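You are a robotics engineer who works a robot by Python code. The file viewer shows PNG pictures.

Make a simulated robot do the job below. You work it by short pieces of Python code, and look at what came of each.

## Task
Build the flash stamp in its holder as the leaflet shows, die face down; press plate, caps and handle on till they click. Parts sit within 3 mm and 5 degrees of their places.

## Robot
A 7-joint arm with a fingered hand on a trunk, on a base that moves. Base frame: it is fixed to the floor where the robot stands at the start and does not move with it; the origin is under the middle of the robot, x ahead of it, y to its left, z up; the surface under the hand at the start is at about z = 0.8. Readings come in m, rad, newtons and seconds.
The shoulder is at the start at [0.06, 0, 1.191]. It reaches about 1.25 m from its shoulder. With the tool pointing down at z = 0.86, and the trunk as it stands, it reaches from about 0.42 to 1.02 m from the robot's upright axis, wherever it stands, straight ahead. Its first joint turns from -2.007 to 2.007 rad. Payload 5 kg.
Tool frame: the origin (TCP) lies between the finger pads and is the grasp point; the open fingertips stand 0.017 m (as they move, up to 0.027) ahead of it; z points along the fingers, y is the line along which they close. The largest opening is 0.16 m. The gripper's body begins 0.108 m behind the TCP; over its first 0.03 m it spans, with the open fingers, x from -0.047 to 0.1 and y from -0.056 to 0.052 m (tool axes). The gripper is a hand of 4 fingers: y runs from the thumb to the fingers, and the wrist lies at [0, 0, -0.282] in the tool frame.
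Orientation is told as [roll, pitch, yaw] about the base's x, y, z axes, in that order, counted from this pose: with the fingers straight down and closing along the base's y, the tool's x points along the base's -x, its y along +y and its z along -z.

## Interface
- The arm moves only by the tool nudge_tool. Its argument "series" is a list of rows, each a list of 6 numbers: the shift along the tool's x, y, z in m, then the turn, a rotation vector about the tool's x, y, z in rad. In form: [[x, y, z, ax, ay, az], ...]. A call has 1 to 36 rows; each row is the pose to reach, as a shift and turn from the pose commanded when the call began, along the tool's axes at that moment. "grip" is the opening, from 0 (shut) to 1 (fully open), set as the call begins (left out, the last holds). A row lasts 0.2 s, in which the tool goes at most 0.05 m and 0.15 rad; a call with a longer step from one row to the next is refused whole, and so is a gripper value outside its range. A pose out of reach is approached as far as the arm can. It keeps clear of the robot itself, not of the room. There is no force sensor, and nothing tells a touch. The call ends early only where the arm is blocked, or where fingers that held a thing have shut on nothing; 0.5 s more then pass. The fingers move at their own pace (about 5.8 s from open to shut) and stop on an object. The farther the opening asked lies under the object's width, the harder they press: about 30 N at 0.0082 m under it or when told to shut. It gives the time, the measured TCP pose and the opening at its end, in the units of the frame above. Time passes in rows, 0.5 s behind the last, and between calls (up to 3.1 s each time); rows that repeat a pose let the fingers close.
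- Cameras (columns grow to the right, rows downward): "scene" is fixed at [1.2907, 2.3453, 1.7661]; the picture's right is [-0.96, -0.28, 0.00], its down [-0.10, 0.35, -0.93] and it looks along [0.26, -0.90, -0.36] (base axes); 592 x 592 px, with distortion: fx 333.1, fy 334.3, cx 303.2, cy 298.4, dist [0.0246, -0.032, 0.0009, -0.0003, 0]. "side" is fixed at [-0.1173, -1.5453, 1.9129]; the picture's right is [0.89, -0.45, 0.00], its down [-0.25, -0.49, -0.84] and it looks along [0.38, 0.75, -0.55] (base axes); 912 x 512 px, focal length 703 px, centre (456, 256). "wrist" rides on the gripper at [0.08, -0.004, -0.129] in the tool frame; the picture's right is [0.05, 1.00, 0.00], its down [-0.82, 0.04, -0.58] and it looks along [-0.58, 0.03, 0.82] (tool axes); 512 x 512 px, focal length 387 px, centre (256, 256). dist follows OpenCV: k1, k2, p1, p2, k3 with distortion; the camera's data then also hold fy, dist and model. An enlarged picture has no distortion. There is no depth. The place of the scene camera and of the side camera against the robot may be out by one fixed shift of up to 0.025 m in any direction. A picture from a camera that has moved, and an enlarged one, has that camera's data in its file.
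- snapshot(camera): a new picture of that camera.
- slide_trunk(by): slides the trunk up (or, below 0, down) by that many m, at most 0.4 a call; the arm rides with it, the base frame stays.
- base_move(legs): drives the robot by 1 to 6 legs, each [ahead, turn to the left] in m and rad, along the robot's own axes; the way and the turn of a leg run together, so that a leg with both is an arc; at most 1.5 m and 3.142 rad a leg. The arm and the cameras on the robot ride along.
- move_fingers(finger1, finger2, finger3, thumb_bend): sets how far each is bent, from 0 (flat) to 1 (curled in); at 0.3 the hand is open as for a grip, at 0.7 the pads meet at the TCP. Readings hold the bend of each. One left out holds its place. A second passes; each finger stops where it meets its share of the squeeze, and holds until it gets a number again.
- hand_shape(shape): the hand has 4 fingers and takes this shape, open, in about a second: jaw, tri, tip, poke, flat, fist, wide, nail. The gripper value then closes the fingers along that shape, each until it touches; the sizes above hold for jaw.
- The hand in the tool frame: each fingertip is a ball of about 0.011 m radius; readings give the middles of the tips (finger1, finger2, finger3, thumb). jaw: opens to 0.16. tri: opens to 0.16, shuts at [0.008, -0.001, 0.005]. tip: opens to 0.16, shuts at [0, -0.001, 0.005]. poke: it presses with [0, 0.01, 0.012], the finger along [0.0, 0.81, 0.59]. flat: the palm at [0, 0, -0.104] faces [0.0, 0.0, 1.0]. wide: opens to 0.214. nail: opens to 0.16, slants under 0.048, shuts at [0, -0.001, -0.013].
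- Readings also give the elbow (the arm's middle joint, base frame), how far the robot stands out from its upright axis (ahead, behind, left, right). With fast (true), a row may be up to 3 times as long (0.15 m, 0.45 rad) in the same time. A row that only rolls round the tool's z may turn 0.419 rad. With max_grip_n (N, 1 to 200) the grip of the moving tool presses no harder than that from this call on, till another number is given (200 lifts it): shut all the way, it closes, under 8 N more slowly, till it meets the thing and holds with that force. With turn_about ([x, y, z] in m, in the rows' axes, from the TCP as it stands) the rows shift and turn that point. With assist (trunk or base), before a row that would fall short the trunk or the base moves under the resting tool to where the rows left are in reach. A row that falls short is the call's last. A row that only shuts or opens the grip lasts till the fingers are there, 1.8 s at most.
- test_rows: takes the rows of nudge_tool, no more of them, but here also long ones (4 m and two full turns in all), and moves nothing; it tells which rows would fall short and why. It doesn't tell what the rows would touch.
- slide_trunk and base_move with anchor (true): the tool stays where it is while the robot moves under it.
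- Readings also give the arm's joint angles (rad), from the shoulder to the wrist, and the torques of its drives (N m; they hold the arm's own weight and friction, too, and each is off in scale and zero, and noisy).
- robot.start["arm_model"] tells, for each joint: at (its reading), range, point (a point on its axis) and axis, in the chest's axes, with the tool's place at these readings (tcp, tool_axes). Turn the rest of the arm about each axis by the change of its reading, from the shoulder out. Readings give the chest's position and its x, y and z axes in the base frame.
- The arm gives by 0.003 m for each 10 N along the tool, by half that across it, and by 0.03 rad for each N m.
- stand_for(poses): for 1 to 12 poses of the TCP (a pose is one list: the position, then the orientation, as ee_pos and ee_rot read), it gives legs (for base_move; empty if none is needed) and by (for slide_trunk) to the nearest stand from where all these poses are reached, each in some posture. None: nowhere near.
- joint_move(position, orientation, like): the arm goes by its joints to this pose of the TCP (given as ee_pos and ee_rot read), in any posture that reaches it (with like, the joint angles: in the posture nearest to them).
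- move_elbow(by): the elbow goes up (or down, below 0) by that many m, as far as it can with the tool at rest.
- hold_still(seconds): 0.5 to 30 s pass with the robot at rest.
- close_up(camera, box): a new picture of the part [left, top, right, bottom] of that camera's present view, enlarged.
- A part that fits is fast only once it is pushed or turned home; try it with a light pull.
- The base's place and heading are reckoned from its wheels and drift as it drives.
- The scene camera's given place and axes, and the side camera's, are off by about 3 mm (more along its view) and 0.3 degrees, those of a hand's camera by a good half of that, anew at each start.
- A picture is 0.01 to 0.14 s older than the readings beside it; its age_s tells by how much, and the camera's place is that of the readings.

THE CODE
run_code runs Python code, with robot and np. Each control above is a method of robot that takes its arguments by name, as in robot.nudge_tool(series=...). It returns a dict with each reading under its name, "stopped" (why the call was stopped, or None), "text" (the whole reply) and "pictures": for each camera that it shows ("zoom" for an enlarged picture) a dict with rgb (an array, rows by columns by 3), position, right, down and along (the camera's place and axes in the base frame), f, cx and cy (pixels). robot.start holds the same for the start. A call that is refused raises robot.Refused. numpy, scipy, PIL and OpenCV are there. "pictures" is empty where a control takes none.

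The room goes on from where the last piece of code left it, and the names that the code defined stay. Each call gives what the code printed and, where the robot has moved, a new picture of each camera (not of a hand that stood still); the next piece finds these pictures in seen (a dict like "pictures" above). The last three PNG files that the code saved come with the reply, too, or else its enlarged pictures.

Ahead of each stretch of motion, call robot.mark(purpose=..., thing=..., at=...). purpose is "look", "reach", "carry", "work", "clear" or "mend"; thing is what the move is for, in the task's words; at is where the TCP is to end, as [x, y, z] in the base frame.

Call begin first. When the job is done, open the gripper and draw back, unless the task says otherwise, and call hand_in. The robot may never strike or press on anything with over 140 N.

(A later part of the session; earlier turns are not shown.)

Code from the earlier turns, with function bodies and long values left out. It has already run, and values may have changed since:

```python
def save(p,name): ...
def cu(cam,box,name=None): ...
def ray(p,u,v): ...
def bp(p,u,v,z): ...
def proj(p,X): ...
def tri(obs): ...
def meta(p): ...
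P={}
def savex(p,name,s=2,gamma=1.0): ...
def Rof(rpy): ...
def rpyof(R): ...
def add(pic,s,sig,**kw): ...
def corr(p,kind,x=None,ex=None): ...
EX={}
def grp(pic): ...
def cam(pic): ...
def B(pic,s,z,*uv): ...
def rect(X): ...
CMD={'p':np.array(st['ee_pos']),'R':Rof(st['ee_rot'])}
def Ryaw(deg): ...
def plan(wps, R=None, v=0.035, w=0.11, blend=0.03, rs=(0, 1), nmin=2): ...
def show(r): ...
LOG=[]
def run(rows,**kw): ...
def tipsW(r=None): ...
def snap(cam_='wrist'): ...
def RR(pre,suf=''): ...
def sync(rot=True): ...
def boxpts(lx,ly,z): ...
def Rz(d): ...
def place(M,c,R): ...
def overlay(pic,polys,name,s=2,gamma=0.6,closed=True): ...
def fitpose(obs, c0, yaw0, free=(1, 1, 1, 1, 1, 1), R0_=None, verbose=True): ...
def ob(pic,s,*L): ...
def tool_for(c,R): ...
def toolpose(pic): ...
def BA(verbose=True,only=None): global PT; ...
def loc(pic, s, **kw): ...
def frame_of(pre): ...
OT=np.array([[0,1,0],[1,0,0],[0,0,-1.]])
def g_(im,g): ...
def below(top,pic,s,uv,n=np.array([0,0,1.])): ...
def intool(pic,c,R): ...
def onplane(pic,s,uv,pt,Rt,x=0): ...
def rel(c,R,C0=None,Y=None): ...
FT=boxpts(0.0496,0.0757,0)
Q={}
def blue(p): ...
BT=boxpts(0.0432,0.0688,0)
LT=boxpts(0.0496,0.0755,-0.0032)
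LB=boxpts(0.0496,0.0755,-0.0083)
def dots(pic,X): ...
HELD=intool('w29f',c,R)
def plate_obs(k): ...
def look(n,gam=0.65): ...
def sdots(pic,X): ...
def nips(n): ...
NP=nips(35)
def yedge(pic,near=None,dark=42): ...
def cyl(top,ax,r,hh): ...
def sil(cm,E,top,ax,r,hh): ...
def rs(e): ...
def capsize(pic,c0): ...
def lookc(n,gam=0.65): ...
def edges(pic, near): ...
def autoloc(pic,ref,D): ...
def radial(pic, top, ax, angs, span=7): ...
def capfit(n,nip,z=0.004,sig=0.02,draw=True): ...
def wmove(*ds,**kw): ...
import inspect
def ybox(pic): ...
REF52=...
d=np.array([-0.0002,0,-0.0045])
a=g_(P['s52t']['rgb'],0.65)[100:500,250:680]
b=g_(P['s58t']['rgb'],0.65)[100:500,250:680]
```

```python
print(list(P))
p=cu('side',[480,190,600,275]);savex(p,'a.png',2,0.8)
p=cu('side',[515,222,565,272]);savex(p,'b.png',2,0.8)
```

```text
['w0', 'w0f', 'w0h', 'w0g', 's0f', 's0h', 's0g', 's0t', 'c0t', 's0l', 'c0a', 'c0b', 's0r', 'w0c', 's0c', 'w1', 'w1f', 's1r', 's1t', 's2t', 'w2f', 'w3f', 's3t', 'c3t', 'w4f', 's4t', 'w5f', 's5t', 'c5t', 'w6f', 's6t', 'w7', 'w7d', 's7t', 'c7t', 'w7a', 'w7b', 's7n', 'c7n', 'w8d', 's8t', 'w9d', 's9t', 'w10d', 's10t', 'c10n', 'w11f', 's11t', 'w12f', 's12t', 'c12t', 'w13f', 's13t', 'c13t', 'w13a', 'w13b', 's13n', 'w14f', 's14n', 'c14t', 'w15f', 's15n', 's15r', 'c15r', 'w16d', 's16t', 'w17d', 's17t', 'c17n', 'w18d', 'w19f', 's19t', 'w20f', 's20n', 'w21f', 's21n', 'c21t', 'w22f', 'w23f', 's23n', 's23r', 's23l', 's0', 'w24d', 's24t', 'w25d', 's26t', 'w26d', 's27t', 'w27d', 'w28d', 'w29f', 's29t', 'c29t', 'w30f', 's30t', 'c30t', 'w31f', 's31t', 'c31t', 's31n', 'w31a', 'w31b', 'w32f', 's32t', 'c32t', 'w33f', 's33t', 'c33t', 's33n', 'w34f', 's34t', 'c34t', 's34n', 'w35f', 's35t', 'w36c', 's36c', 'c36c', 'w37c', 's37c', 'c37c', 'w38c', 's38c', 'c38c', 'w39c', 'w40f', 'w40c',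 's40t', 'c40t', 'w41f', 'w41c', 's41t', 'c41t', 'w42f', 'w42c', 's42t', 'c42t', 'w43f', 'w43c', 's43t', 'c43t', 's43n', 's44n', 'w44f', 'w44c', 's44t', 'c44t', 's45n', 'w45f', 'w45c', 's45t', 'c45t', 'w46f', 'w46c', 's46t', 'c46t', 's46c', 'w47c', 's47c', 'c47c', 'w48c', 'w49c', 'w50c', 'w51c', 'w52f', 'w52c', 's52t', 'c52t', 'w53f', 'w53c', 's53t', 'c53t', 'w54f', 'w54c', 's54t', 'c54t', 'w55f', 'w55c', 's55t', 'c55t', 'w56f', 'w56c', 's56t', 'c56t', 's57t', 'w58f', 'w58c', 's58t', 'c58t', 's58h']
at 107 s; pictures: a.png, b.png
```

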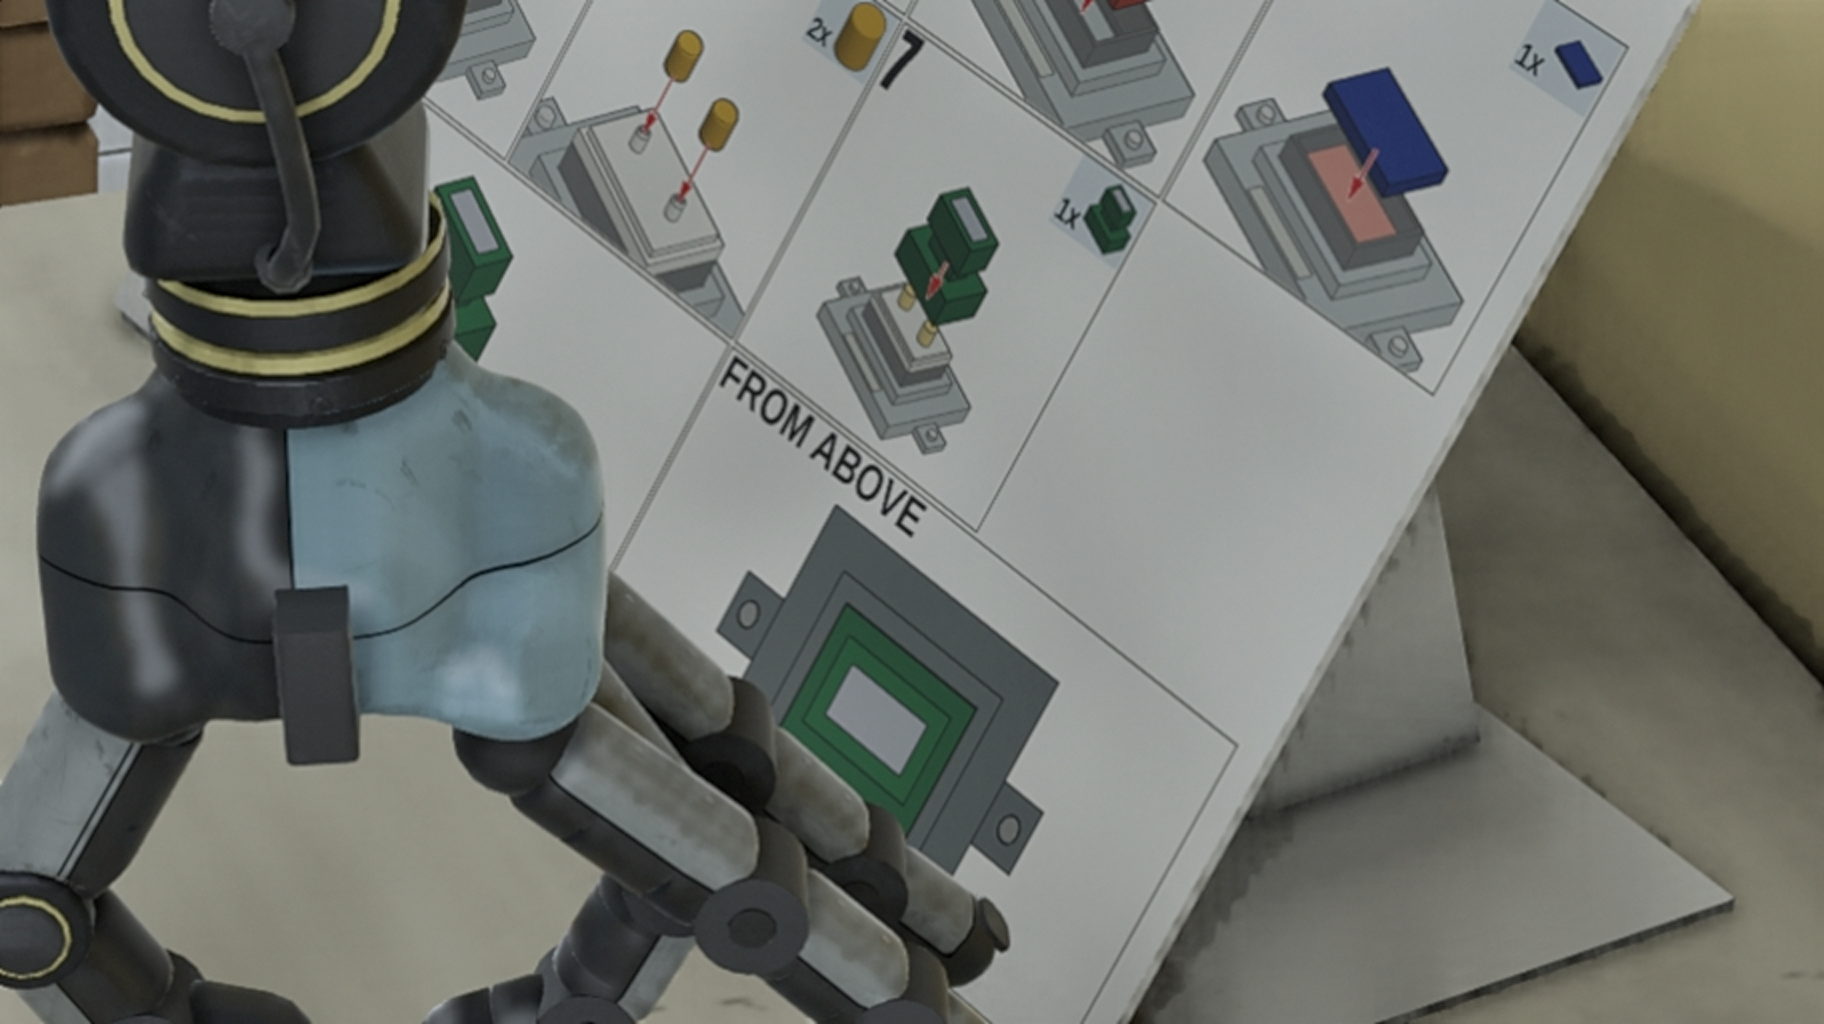

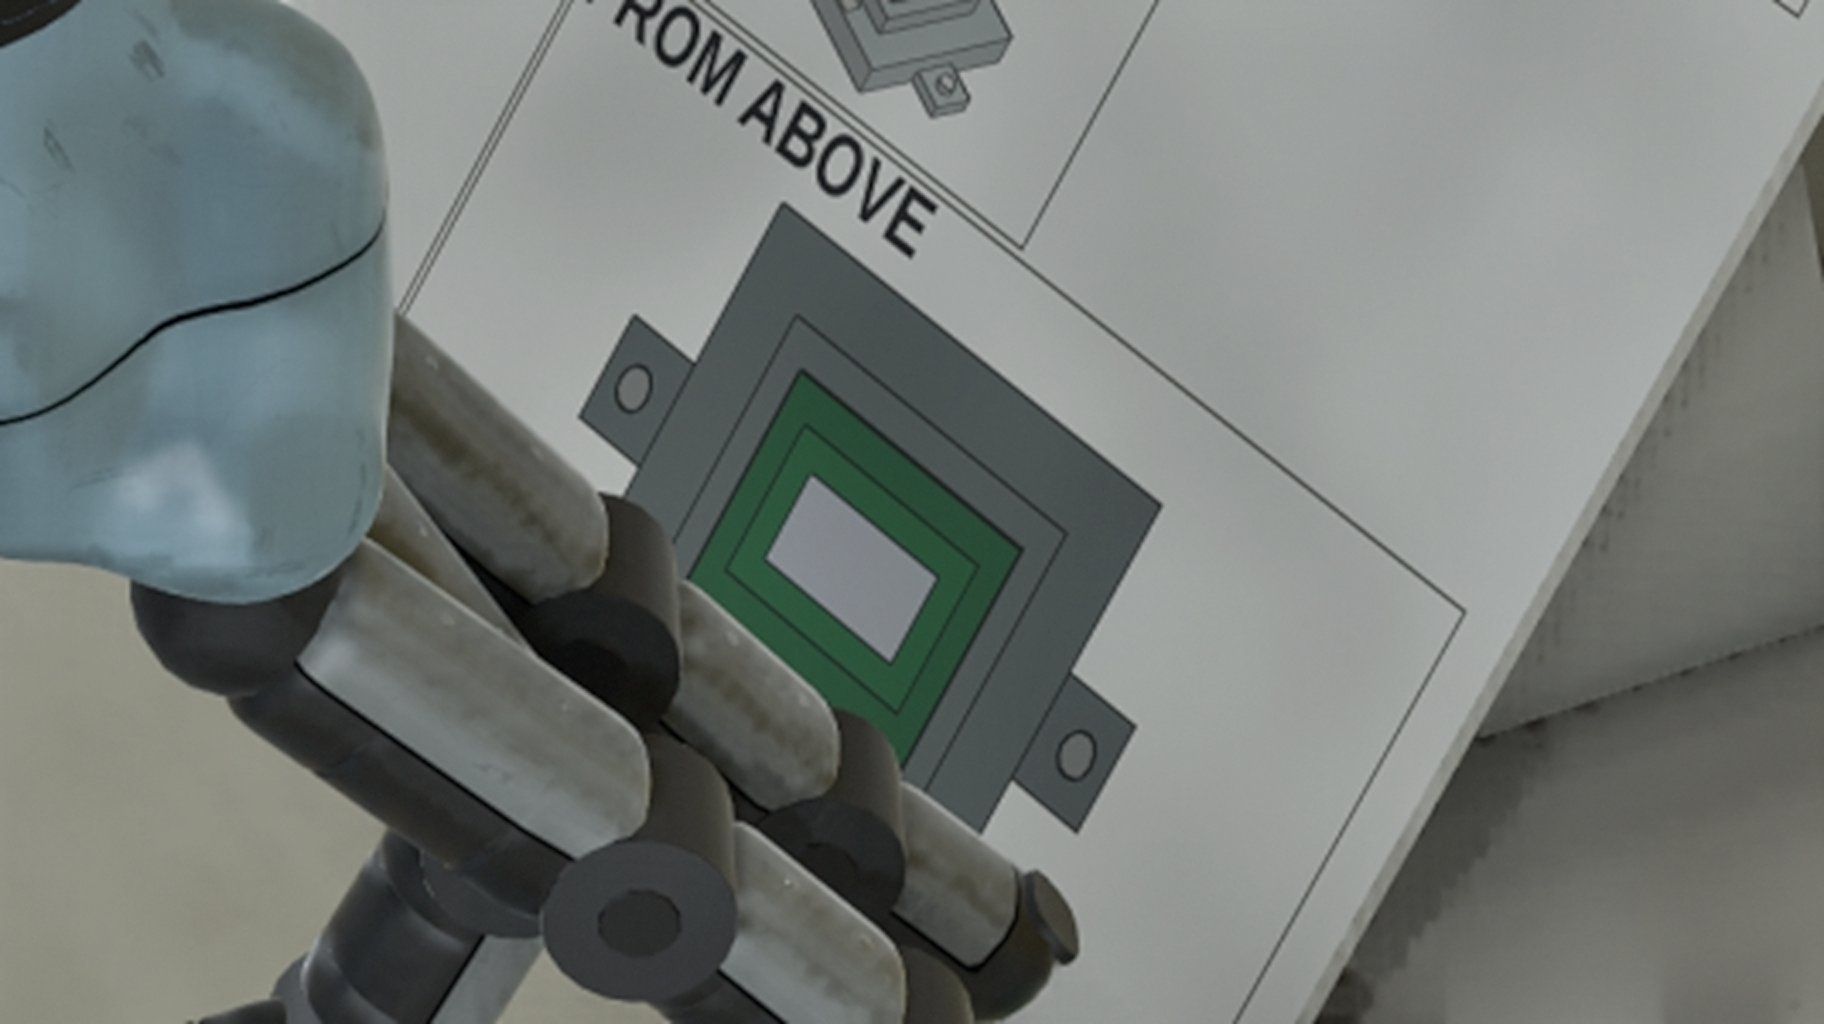

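```python
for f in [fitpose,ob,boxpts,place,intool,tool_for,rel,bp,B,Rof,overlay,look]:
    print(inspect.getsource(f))
print(FT,BT,LT,LB,OT,HELD)
cs=cam('s58h')
Q=np.array([bp(cs,np.array(q)/1.5,0.8012) for q in [(381,464),(710,680),(910,562)]]).reshape(-1,3);print(Q,np.linalg.norm(np.diff(Q,axis=0),axis=1),(Q[0]+Q[2])/2)
print([PT[f'lab{i}'] for i in (1,2,3,4)])
for l in LOG[:8]: print(l[2]['opening'],{k:l[2][k] for k in l[2] if 'tip' in k})
```

```text
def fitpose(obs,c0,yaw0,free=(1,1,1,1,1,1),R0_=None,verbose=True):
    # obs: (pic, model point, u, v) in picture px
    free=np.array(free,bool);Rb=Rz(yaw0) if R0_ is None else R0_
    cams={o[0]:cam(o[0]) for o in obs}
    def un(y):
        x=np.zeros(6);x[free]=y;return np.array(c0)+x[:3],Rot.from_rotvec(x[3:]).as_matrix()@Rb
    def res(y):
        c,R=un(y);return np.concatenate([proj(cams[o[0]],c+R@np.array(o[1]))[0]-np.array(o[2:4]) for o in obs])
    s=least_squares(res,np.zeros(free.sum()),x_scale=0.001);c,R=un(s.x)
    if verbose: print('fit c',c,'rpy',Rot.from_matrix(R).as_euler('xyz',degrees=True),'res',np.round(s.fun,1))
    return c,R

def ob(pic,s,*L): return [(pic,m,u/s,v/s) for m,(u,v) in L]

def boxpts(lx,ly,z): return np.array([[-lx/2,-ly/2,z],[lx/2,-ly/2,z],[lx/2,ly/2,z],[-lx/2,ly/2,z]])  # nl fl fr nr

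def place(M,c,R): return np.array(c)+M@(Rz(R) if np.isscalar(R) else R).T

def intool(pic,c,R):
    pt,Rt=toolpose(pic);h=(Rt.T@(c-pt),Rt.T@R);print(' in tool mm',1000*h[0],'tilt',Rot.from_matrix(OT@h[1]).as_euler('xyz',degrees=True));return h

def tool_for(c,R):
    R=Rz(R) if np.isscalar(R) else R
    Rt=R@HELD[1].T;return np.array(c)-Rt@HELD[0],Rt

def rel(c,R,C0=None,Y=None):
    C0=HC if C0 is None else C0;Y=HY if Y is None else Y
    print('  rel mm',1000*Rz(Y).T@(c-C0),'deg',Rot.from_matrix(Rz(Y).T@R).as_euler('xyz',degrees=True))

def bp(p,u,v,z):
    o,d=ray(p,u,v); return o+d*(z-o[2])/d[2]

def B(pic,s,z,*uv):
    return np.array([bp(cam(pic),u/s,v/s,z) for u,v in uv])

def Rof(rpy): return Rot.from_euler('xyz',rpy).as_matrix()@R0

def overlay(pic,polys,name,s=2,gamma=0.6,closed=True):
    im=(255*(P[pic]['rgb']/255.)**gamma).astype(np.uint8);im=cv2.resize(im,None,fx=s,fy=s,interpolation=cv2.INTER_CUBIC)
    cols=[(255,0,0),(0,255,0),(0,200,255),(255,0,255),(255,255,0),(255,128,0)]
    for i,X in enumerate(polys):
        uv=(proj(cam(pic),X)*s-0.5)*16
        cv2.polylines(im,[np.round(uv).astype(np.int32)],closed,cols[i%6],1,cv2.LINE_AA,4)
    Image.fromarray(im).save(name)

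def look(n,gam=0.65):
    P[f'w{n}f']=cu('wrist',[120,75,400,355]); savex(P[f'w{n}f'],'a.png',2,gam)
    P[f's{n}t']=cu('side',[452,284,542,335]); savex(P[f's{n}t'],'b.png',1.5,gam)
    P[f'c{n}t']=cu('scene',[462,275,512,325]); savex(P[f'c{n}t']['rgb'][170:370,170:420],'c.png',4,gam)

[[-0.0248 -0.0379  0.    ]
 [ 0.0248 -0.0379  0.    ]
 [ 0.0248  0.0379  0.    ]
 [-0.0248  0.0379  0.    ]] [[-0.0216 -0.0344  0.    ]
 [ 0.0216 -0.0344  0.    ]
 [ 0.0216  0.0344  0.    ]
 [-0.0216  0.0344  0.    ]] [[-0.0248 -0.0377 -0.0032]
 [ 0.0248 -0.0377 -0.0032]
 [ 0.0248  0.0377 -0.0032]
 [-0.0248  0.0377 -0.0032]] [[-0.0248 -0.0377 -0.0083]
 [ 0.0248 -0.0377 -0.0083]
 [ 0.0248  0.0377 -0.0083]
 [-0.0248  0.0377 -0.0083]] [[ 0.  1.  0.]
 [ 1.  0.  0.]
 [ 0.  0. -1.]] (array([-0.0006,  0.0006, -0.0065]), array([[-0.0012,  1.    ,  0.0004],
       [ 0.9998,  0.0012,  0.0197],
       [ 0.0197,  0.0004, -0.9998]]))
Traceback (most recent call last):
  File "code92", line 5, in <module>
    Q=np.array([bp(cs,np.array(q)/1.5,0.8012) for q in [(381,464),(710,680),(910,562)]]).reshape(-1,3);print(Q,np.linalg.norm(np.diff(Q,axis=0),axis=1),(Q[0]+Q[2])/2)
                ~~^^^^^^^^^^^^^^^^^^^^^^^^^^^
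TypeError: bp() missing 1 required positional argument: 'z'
at 107 s; pictures: none, as the robot has not moved
```

```python
Q=B('s58h',1.5,0.8012,(381,464),(710,680),(910,562));print(Q,np.linalg.norm(np.diff(Q,axis=0),axis=1),(Q[0]+Q[2])/2)
D=np.diff(Q,axis=0);print(np.degrees(np.arctan2(D[:,1],D[:,0])))
print([PT[f'lab{i}'] for i in (1,2,3,4)])
for z in (0.857,0.859,0.861):
    Q2=B('s58h',1.5,z,(537,201),(732,323),(813,276),(618,155));print(z,Q2.mean(0),np.linalg.norm(np.diff(Q2,axis=0),axis=1))
for l in LOG[:8]: print(l[2]['opening'],{k:l[2][k] for k in l[2] if 'tip' in k})
```

```text
[[ 0.7343 -0.3661  0.8012]
 [ 0.7507 -0.4399  0.8012]
 [ 0.7989 -0.429   0.8012]] [0.0755 0.0493] [ 0.7666 -0.3976  0.8012]
[-77.4503  12.6822]
[array([ 0.7617, -0.4211,  0.8589]), array([ 0.7521, -0.3782,  0.8589]), array([ 0.7715, -0.3738,  0.8589]), array([ 0.7811, -0.4166,  0.8589])]
0.857 [ 0.7683 -0.3954  0.857 ] [0.0439 0.02   0.044 ]
0.859 [ 0.7666 -0.3976  0.859 ] [0.0438 0.0199 0.0439]
0.861 [ 0.7649 -0.3998  0.861 ] [0.0437 0.0199 0.0438]
0.0676 {'fingertips': [[0.0293, 0.0434, 0.0065], [-0.0005, 0.0438, 0.0065], [-0.0303, 0.0447, 0.0058], [0.0005, -0.0471, 0.0034]]}
0.0676 {'fingertips': [[0.0293, 0.0434, 0.0065], [-0.0005, 0.0438, 0.0065], [-0.0303, 0.0447, 0.0058], [0.0005, -0.0471, 0.0034]]}
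0.046 {'fingertips': [[0.0296, 0.0335, 0.0059], [-0.0007, 0.033, 0.0057], [-0.0302, 0.033, 0.006], [0.0001, -0.0361, 0.0045]]}
0.0453 {'fingertips': [[0.0296, 0.0335, 0.0059], [-0.0007, 0.033, 0.0057], [-0.0302, 0.033, 0.006], [0.0001, -0.0361, 0.0045]]}
0.0453 {'fingertips': [[0.0296, 0.0335, 0.0059], [-0.0007, 0.033, 0.0057], [-0.0302, 0.033, 0.006], [0.0001, -0.0361, 0.0045]]}
0.0457 {'fingertips': [[0.0292, 0.0323, 0.0061], [-0.0003, 0.0319, 0.0064], [-0.0297, 0.0317, 0.0061], [0.0001, -0.0361, 0.0045]]}
0.0653 {'fingertips': [[0.03, 0.0426, 0.0065], [0.0002, 0.0428, 0.0053], [-0.0299, 0.0438, 0.006], [0.0007, -0.0453, 0.0039]]}
0.0487 {'fingertips': [[0.0294, 0.1248, -0.0151], [-0.0002, 0.0341, -0.012], [-0.03, 0.1243, -0.0148], [0.0003, -0.0373, -0.0127]]}
at 107 s; pictures: none, as the robot has not moved
```

```python
HH=0.0578
hc=np.array([0.7666,-0.3976,0.8012]);hy=12.6
Rg=Rz(hy)@OT
pg=hc+[0,0,0.0543]+Rg@np.array([0,0.0015,0])
rows=plan([[0.65,-0.319,0.905],[pg[0],pg[1],0.905],pg],R=Rg,v=0.018,blend=0.03,rs=(0,0.75))
print(len(rows),pg);print(robot.test_rows(series=rows.tolist())['text'][:300])
robot.mark(purpose='reach',thing='handle',at=pg.tolist())
r=robot.hand_shape(shape='jaw');show(r)
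run(rows,grip=0.052/0.16,max_grip_n=30)
P['w59f']=cu('wrist',[120,75,400,355]);savex(P['w59f'],'a.png',2,0.65)
P['s59h']=cu('side',[525,280,615,331]);savex(P['s59h'],'b.png',1.5,0.65)
```

```text
15 [ 0.7681 -0.3973  0.8555]
every row is in reach
fingertips at the last pose, as now bent (base frame): [[0.88, -0.343, 0.866], [0.788, -0.394, 0.867], [0.897, -0.4, 0.87], [0.746, -0.403, 0.868]]
stopped None t 107.9 pos [0.6121, -0.2932, 0.8883] rot [   6.0734    0.1146 -119.9201] open 0.1601
 cmd [ 0.6114 -0.2937  0.8888] [   6.    0. -120.] err mm [ 0.6972  0.484  -0.4816]
 tips [[0.0289, 0.0901, 0.0091], [-0.0002, 0.0883, 0.0079], [-0.0298, 0.0907, 0.0061], [0.0003, -0.089, 0.0065]] bend [0.28, 0.31, 0.29, 0.31]
 q [0.457, 0.668, -0.04, 1.991, 0.059, 0.377, -0.019] tau [-0.18, -37.23, 1.17, -7.09, 0.16, 0.04, 0.02] elbow [0.3669, -0.1547, 1.5556] chest [-0.0002, -0.0004, 1.191]
stopped None t 111.4 pos [0.7686, -0.3978, 0.8542] rot [ -0.1146   0.1719 -77.4066] open 0.0513
 cmd [ 0.7681 -0.3973  0.8555] [  0.    0.  -77.4] err mm [ 0.5361 -0.5272 -1.3   ]
 tips [[0.0301, 0.0361, 0.0056], [-0.0001, 0.0361, 0.006], [-0.0301, 0.0357, 0.0059], [0.0002, -0.0375, 0.0037]] bend [0.57, 0.57, 0.57, 0.57]
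 q [0.606, 1.018, 0.161, 1.311, -0.183, 0.831, -0.618] tau [-0.43, -48.7, 5.25, -10.52, 0.26, 0.2, -0.08] elbow [0.4307, -0.2457, 1.4186] chest [-0.0006, -0.0005, 1.1915]
at 111 s; pictures: scene, wrist, side, a.png, b.png
```

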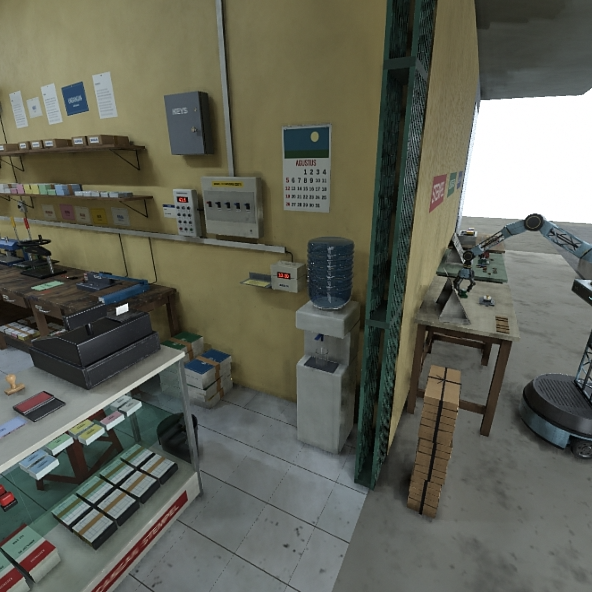

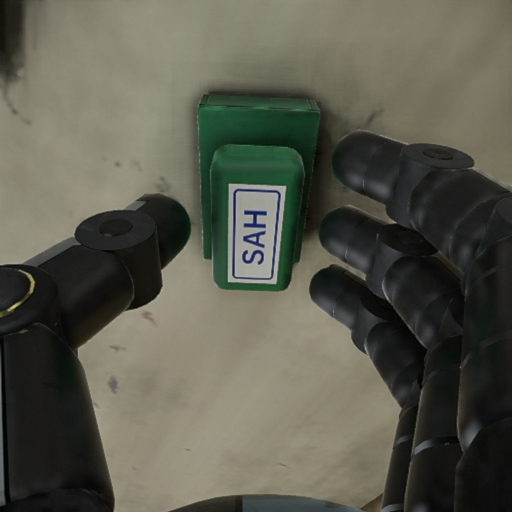

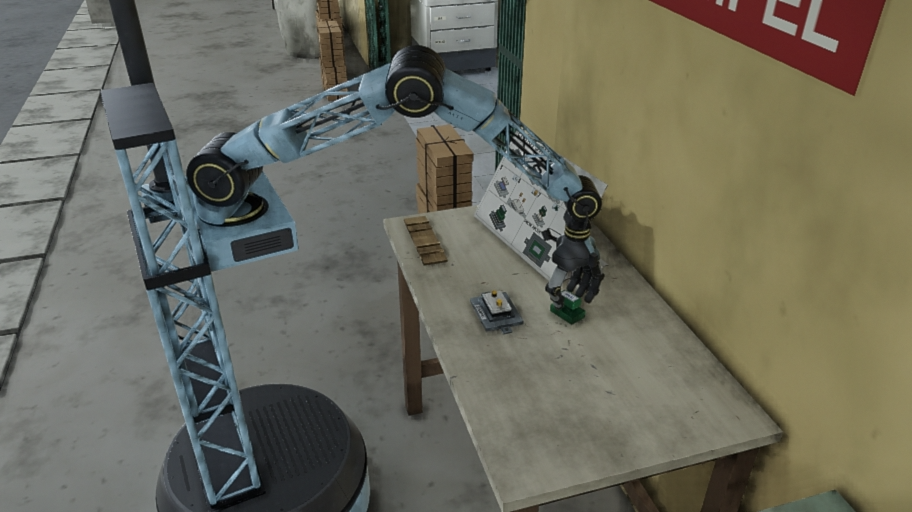

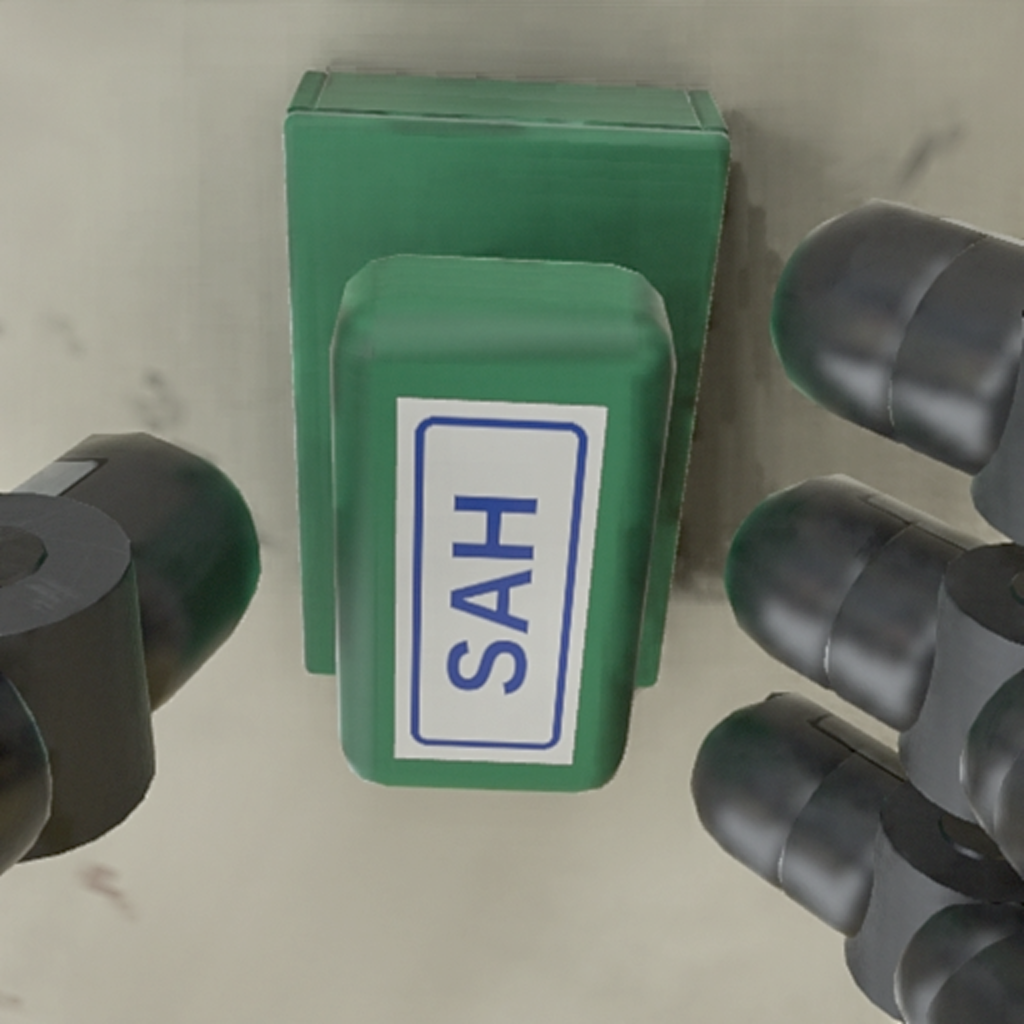

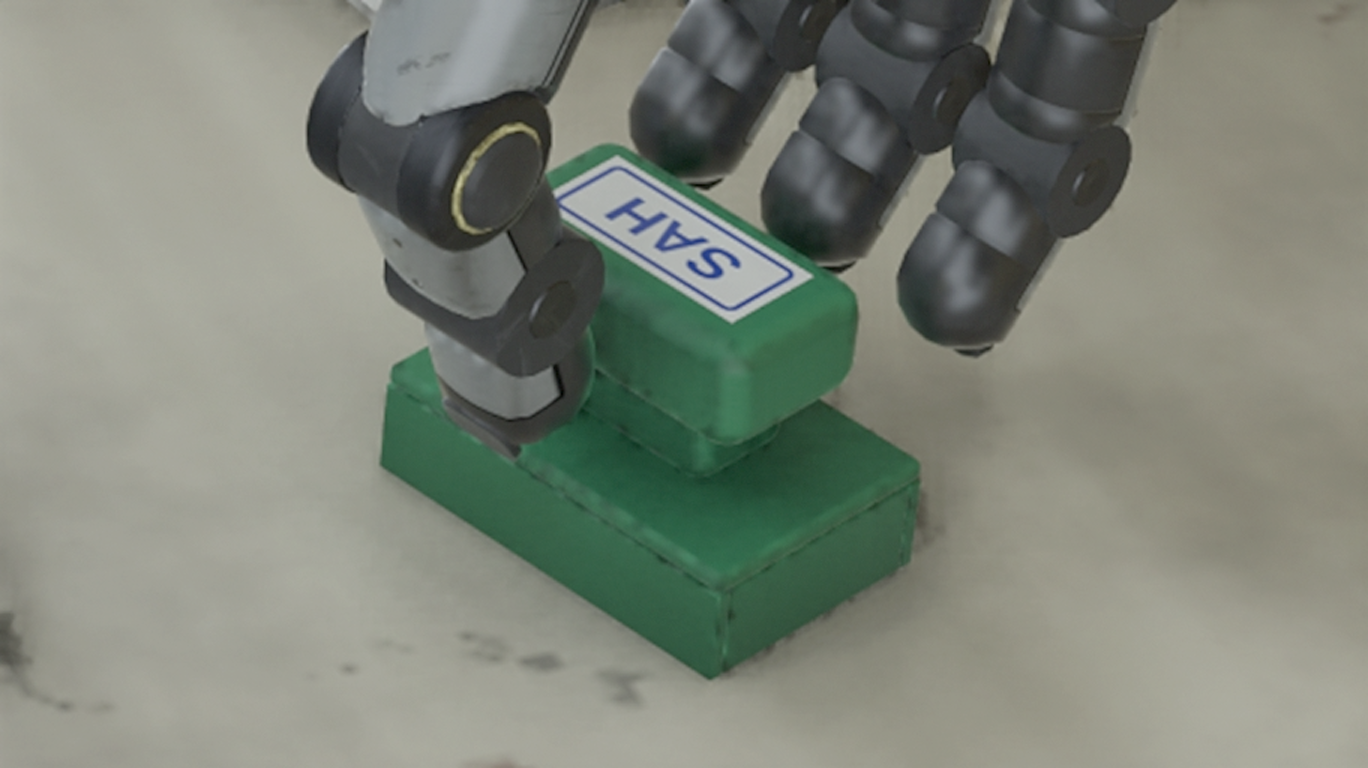

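```python
HB=boxpts(0.0495,0.0755,0);HL=boxpts(0.0199,0.0439,HH);HW=boxpts(0.0495,0.0755,0.016)  # nl fl fr nr
for n,m in zip(['nl','fl','fr','nr'],range(4)):
    PT['hl_'+n]=place(HL,hc,hy)[m];PT['hb_'+n]=place(HB,hc,hy)[m]
loc('w59f',2,hl_nr=(397,397),hl_fr=(608,407),hl_fl=(573,765),hl_nl=(394,758),hb_nr=(305,71),hb_fr=(710,91))
intool('w59f',hc,Rz(hy))
print(B('w59f',2,0.8012,(305,71),(328,73),(686,90),(710,91)))
for z in (0.815,0.8172,0.819): 
    Q=B('w59f',2,z,(286,111),(313,111),(701,129),(729,132));print(z,1000*(Q-hc)@Rz(hy))
```

```text
w59f ex [ 0.      0.0002 -0.0013  0.0006 -0.0006 -0.0016] res [ 0.6  0.  -0.2 -0.1 -1.1 -0.1  0.2 -0.   0.1 -0.3  0.3  0.4]
 tool [ 0.7672 -0.3983  0.8548] [ -0.0401   0.1783 -77.4662]
 in tool mm [ 0.6298 -0.3907 53.5716] tilt [-0.1783 -0.0399  0.0662]
[[ 0.7342 -0.3662  0.8012]
 [ 0.7369 -0.3657  0.8012]
 [ 0.7795 -0.356   0.8012]
 [ 0.7824 -0.3553  0.8012]]
0.815 [[-25.4282  36.3746  13.8   ]
 [-22.3541  36.5288  13.8   ]
 [ 22.0731  36.7728  13.8   ]
 [ 25.3299  36.6027  13.8   ]]
0.8172 [[-25.1382  36.93    16.    ]
 [-22.1045  37.0822  16.    ]
 [ 21.7412  37.3229  16.    ]
 [ 24.9553  37.1551  16.    ]]
0.819 [[-24.901   37.3844  17.8   ]
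 [-21.9002  37.5349  17.8   ]
 [ 21.4696  37.7731  17.8   ]
 [ 24.6489  37.607   17.8   ]]
at 111 s; pictures: none, as the robot has not moved
```

```python
run([[0]*6]*2,grip=0,max_grip_n=30)
P['w60f']=cu('wrist',[120,75,400,355]);savex(P['w60f'],'a.png',2,0.65)
P['s60h']=cu('side',[525,280,615,331]);savex(P['s60h'],'b.png',1.5,0.65)
```

```text
stopped None t 113.1 pos [0.7686, -0.3975, 0.8542] rot [ -0.1146   0.1719 -77.4066] open 0.0308
 cmd [ 0.7681 -0.3973  0.8555] [  0.    0.  -77.4] err mm [ 0.5361 -0.2272 -1.3   ]
 tips [[0.0304, 0.0245, 0.006], [0.0007, 0.0258, 0.0061], [-0.03, 0.0245, 0.0057], [0.0004, -0.0268, 0.0032]] bend [0.63, 0.63, 0.63, 0.62]
 q [0.606, 1.018, 0.161, 1.311, -0.183, 0.829, -0.618] tau [0.05, -48.13, 4.26, -10.68, 0.16, 0.28, 0.01] elbow [0.4307, -0.2457, 1.4186] chest [-0.0006, -0.0004, 1.1915]
at 113 s; pictures: scene, wrist, side, a.png, b.png
```

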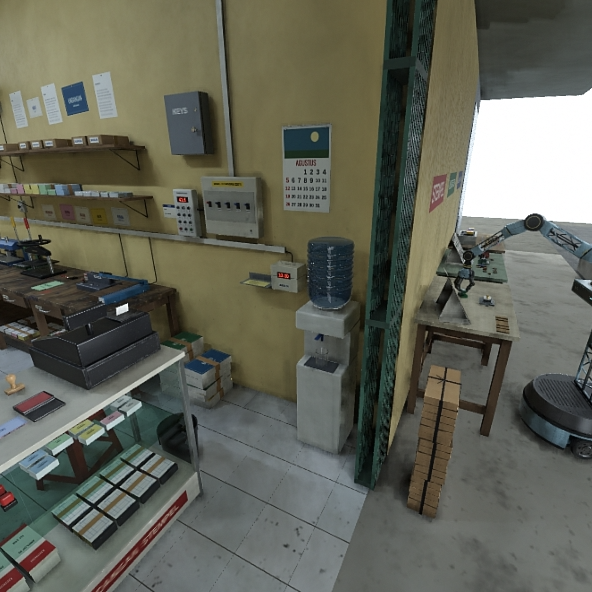

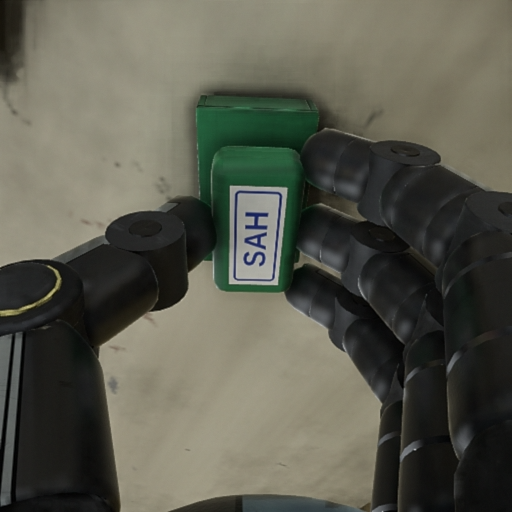

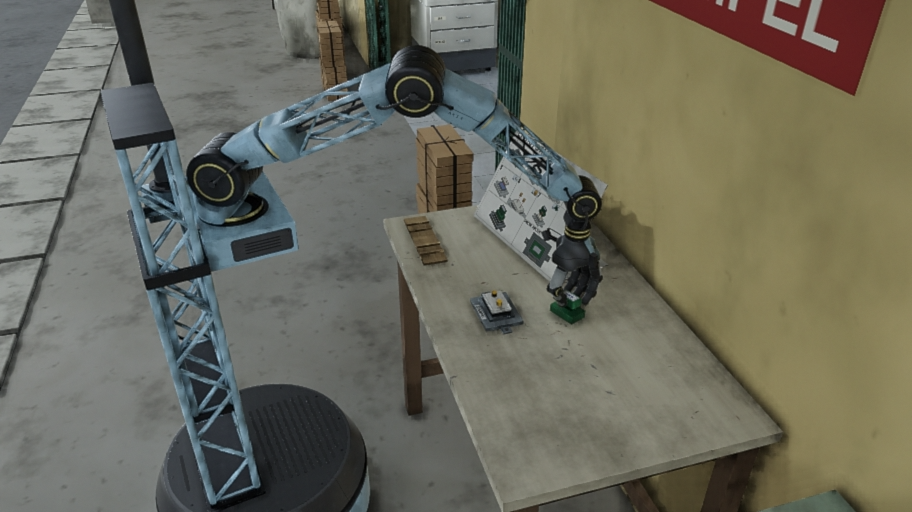

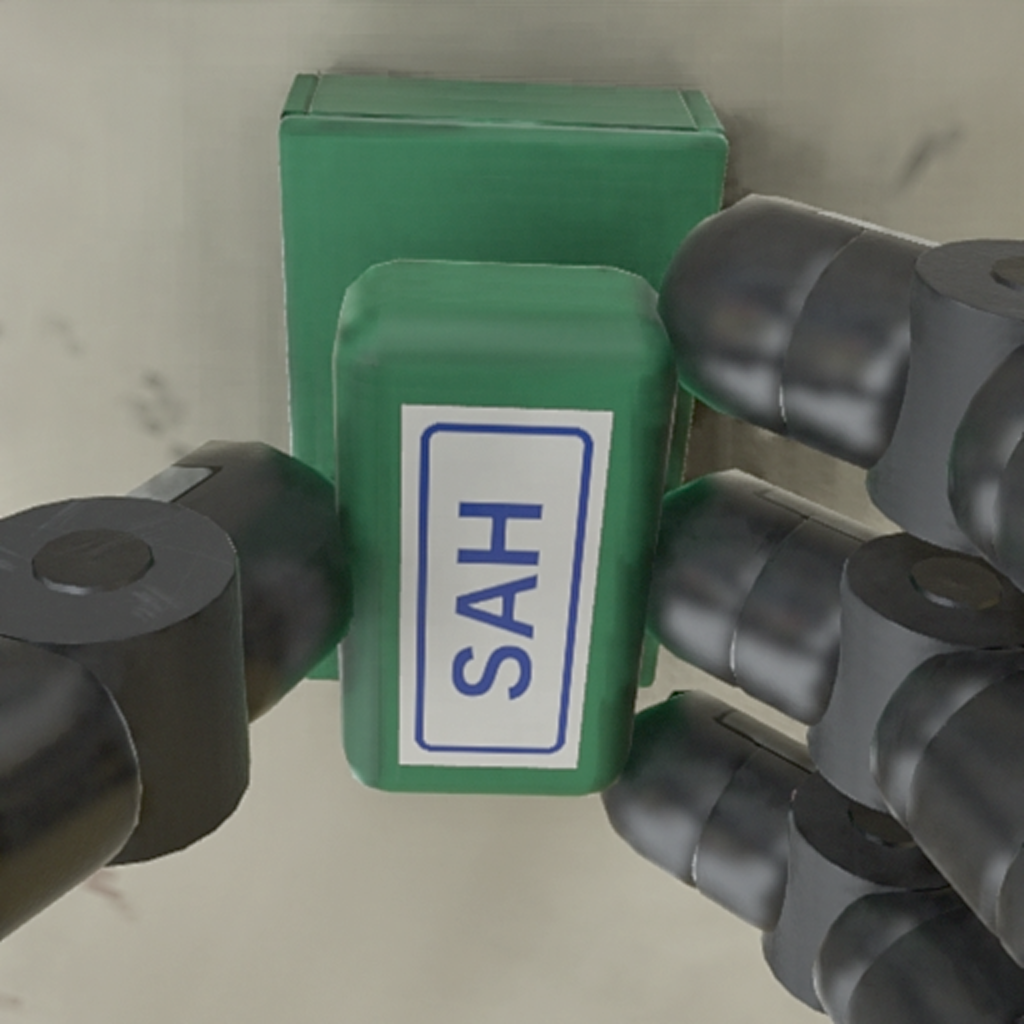

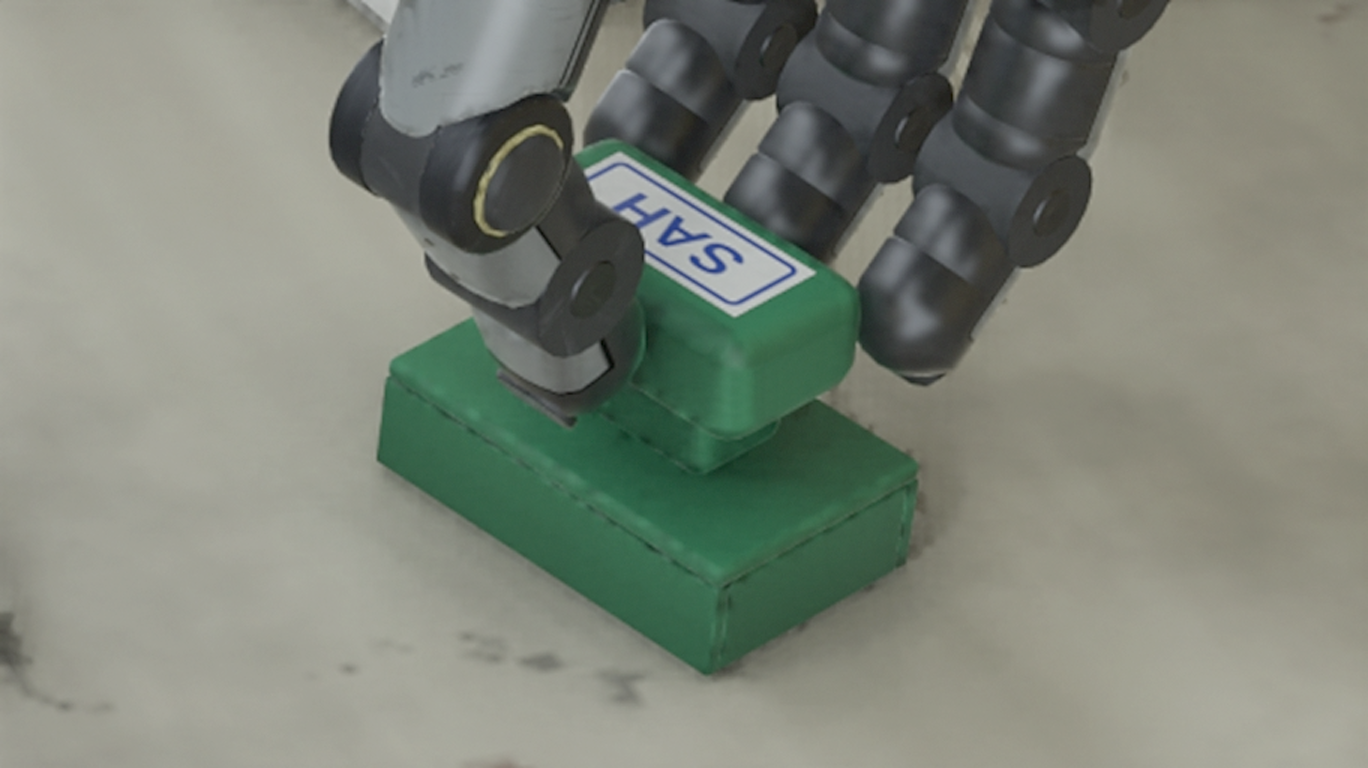

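```python
EX[grp('w60f')]=EX[grp('w59f')].copy()
def hfit(pic,L,Bq,c0,yaw,extra=[]):
    o=ob(pic,2,*[(HL[i],q) for i,q in zip((3,2,1,0),L)],*[(HB[i],q) for i,q in zip((3,2),Bq)])+extra
    return fitpose(o,c0,yaw)
c,R=hfit('w59f',[(397,397),(608,407),(573,765),(394,758)],[(305,71),(710,91)],hc,hy)
c,R=hfit('w60f',[(401,405),(613,411),(578,768),(399,764)],[(298,74),(704,91)],hc,hy)
HELD=intool('w60f',c,R)
PC=np.array([0.6077,-0.3110,0.8382]);PY=-10.5
pt,Rt=tool_for(PC+[0,0,0.0095],PY);print(pt,np.degrees(rpyof(Rt)))
robot.mark(purpose='carry',thing='handle',at=tool_for(PC,PY)[0].tolist())
p0=CMD['p']
rows=plan([[p0[0],p0[1],0.932],[pt[0],pt[1],0.932],pt],R=Rt,v=0.02,blend=0.025,rs=(0.12,0.8));print(len(rows))
run(rows)
def lookh(n,gam=0.65):
    P[f'w{n}f']=cu('wrist',[110,15,400,305]); savex(P[f'w{n}f'],'a.png',2,gam)
    P[f's{n}t']=cu('side',[452,274,542,325]); savex(P[f's{n}t'],'b.png',1.5,gam)
    P[f'c{n}t']=cu('scene',[462,275,512,325]); savex(P[f'c{n}t']['rgb'][150:350,170:420],'c.png',4,gam)
lookh(61)
```

```text
fit c [ 0.7666 -0.3975  0.8013] rpy [-0.0174 -0.0362 12.7719] res [ 0.3  0.1 -0.3 -0.3 -0.6  0.   0.6  0.2 -0.2 -0.1  0.2  0. ]
fit c [ 0.7661 -0.3976  0.8018] rpy [ 0.2392  1.0665 12.9733] res [ 0.5 -0.3 -0.5  0.1 -0.6  0.1  0.6  0.2 -0.3  0.   0.3 -0.1]
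 in tool mm [ 0.6173 -0.9499 52.9561] tilt [0.0751 1.0555 0.4366]
[ 0.6076 -0.3115  0.9007] [   1.056    -0.067  -100.9365]
16
stopped None t 116.6 pos [0.6056, -0.3111, 0.899] rot [   1.0313    0.0573 -101.0698] open 0.0308
 cmd [ 0.6076 -0.3115  0.9007] [   1.056    -0.067  -100.9365] err mm [-1.9689  0.4403 -1.6653]
 tips [[0.0304, 0.0245, 0.006], [0.0007, 0.0258, 0.0061], [-0.03, 0.0245, 0.0057], [0.0004, -0.0268, 0.0032]] bend [0.63, 0.63, 0.63, 0.62]
 q [0.569, 0.681, 0.061, 1.916, -0.066, 0.529, -0.272] tau [-0.75, -38.13, 2.07, -7.79, -0.03, 0.2, -0.01] elbow [0.3529, -0.1843, 1.5506] chest [-0.0007, -0.0003, 1.1915]
at 117 s; pictures: scene, wrist, side, a.png, b.png, c.png
```

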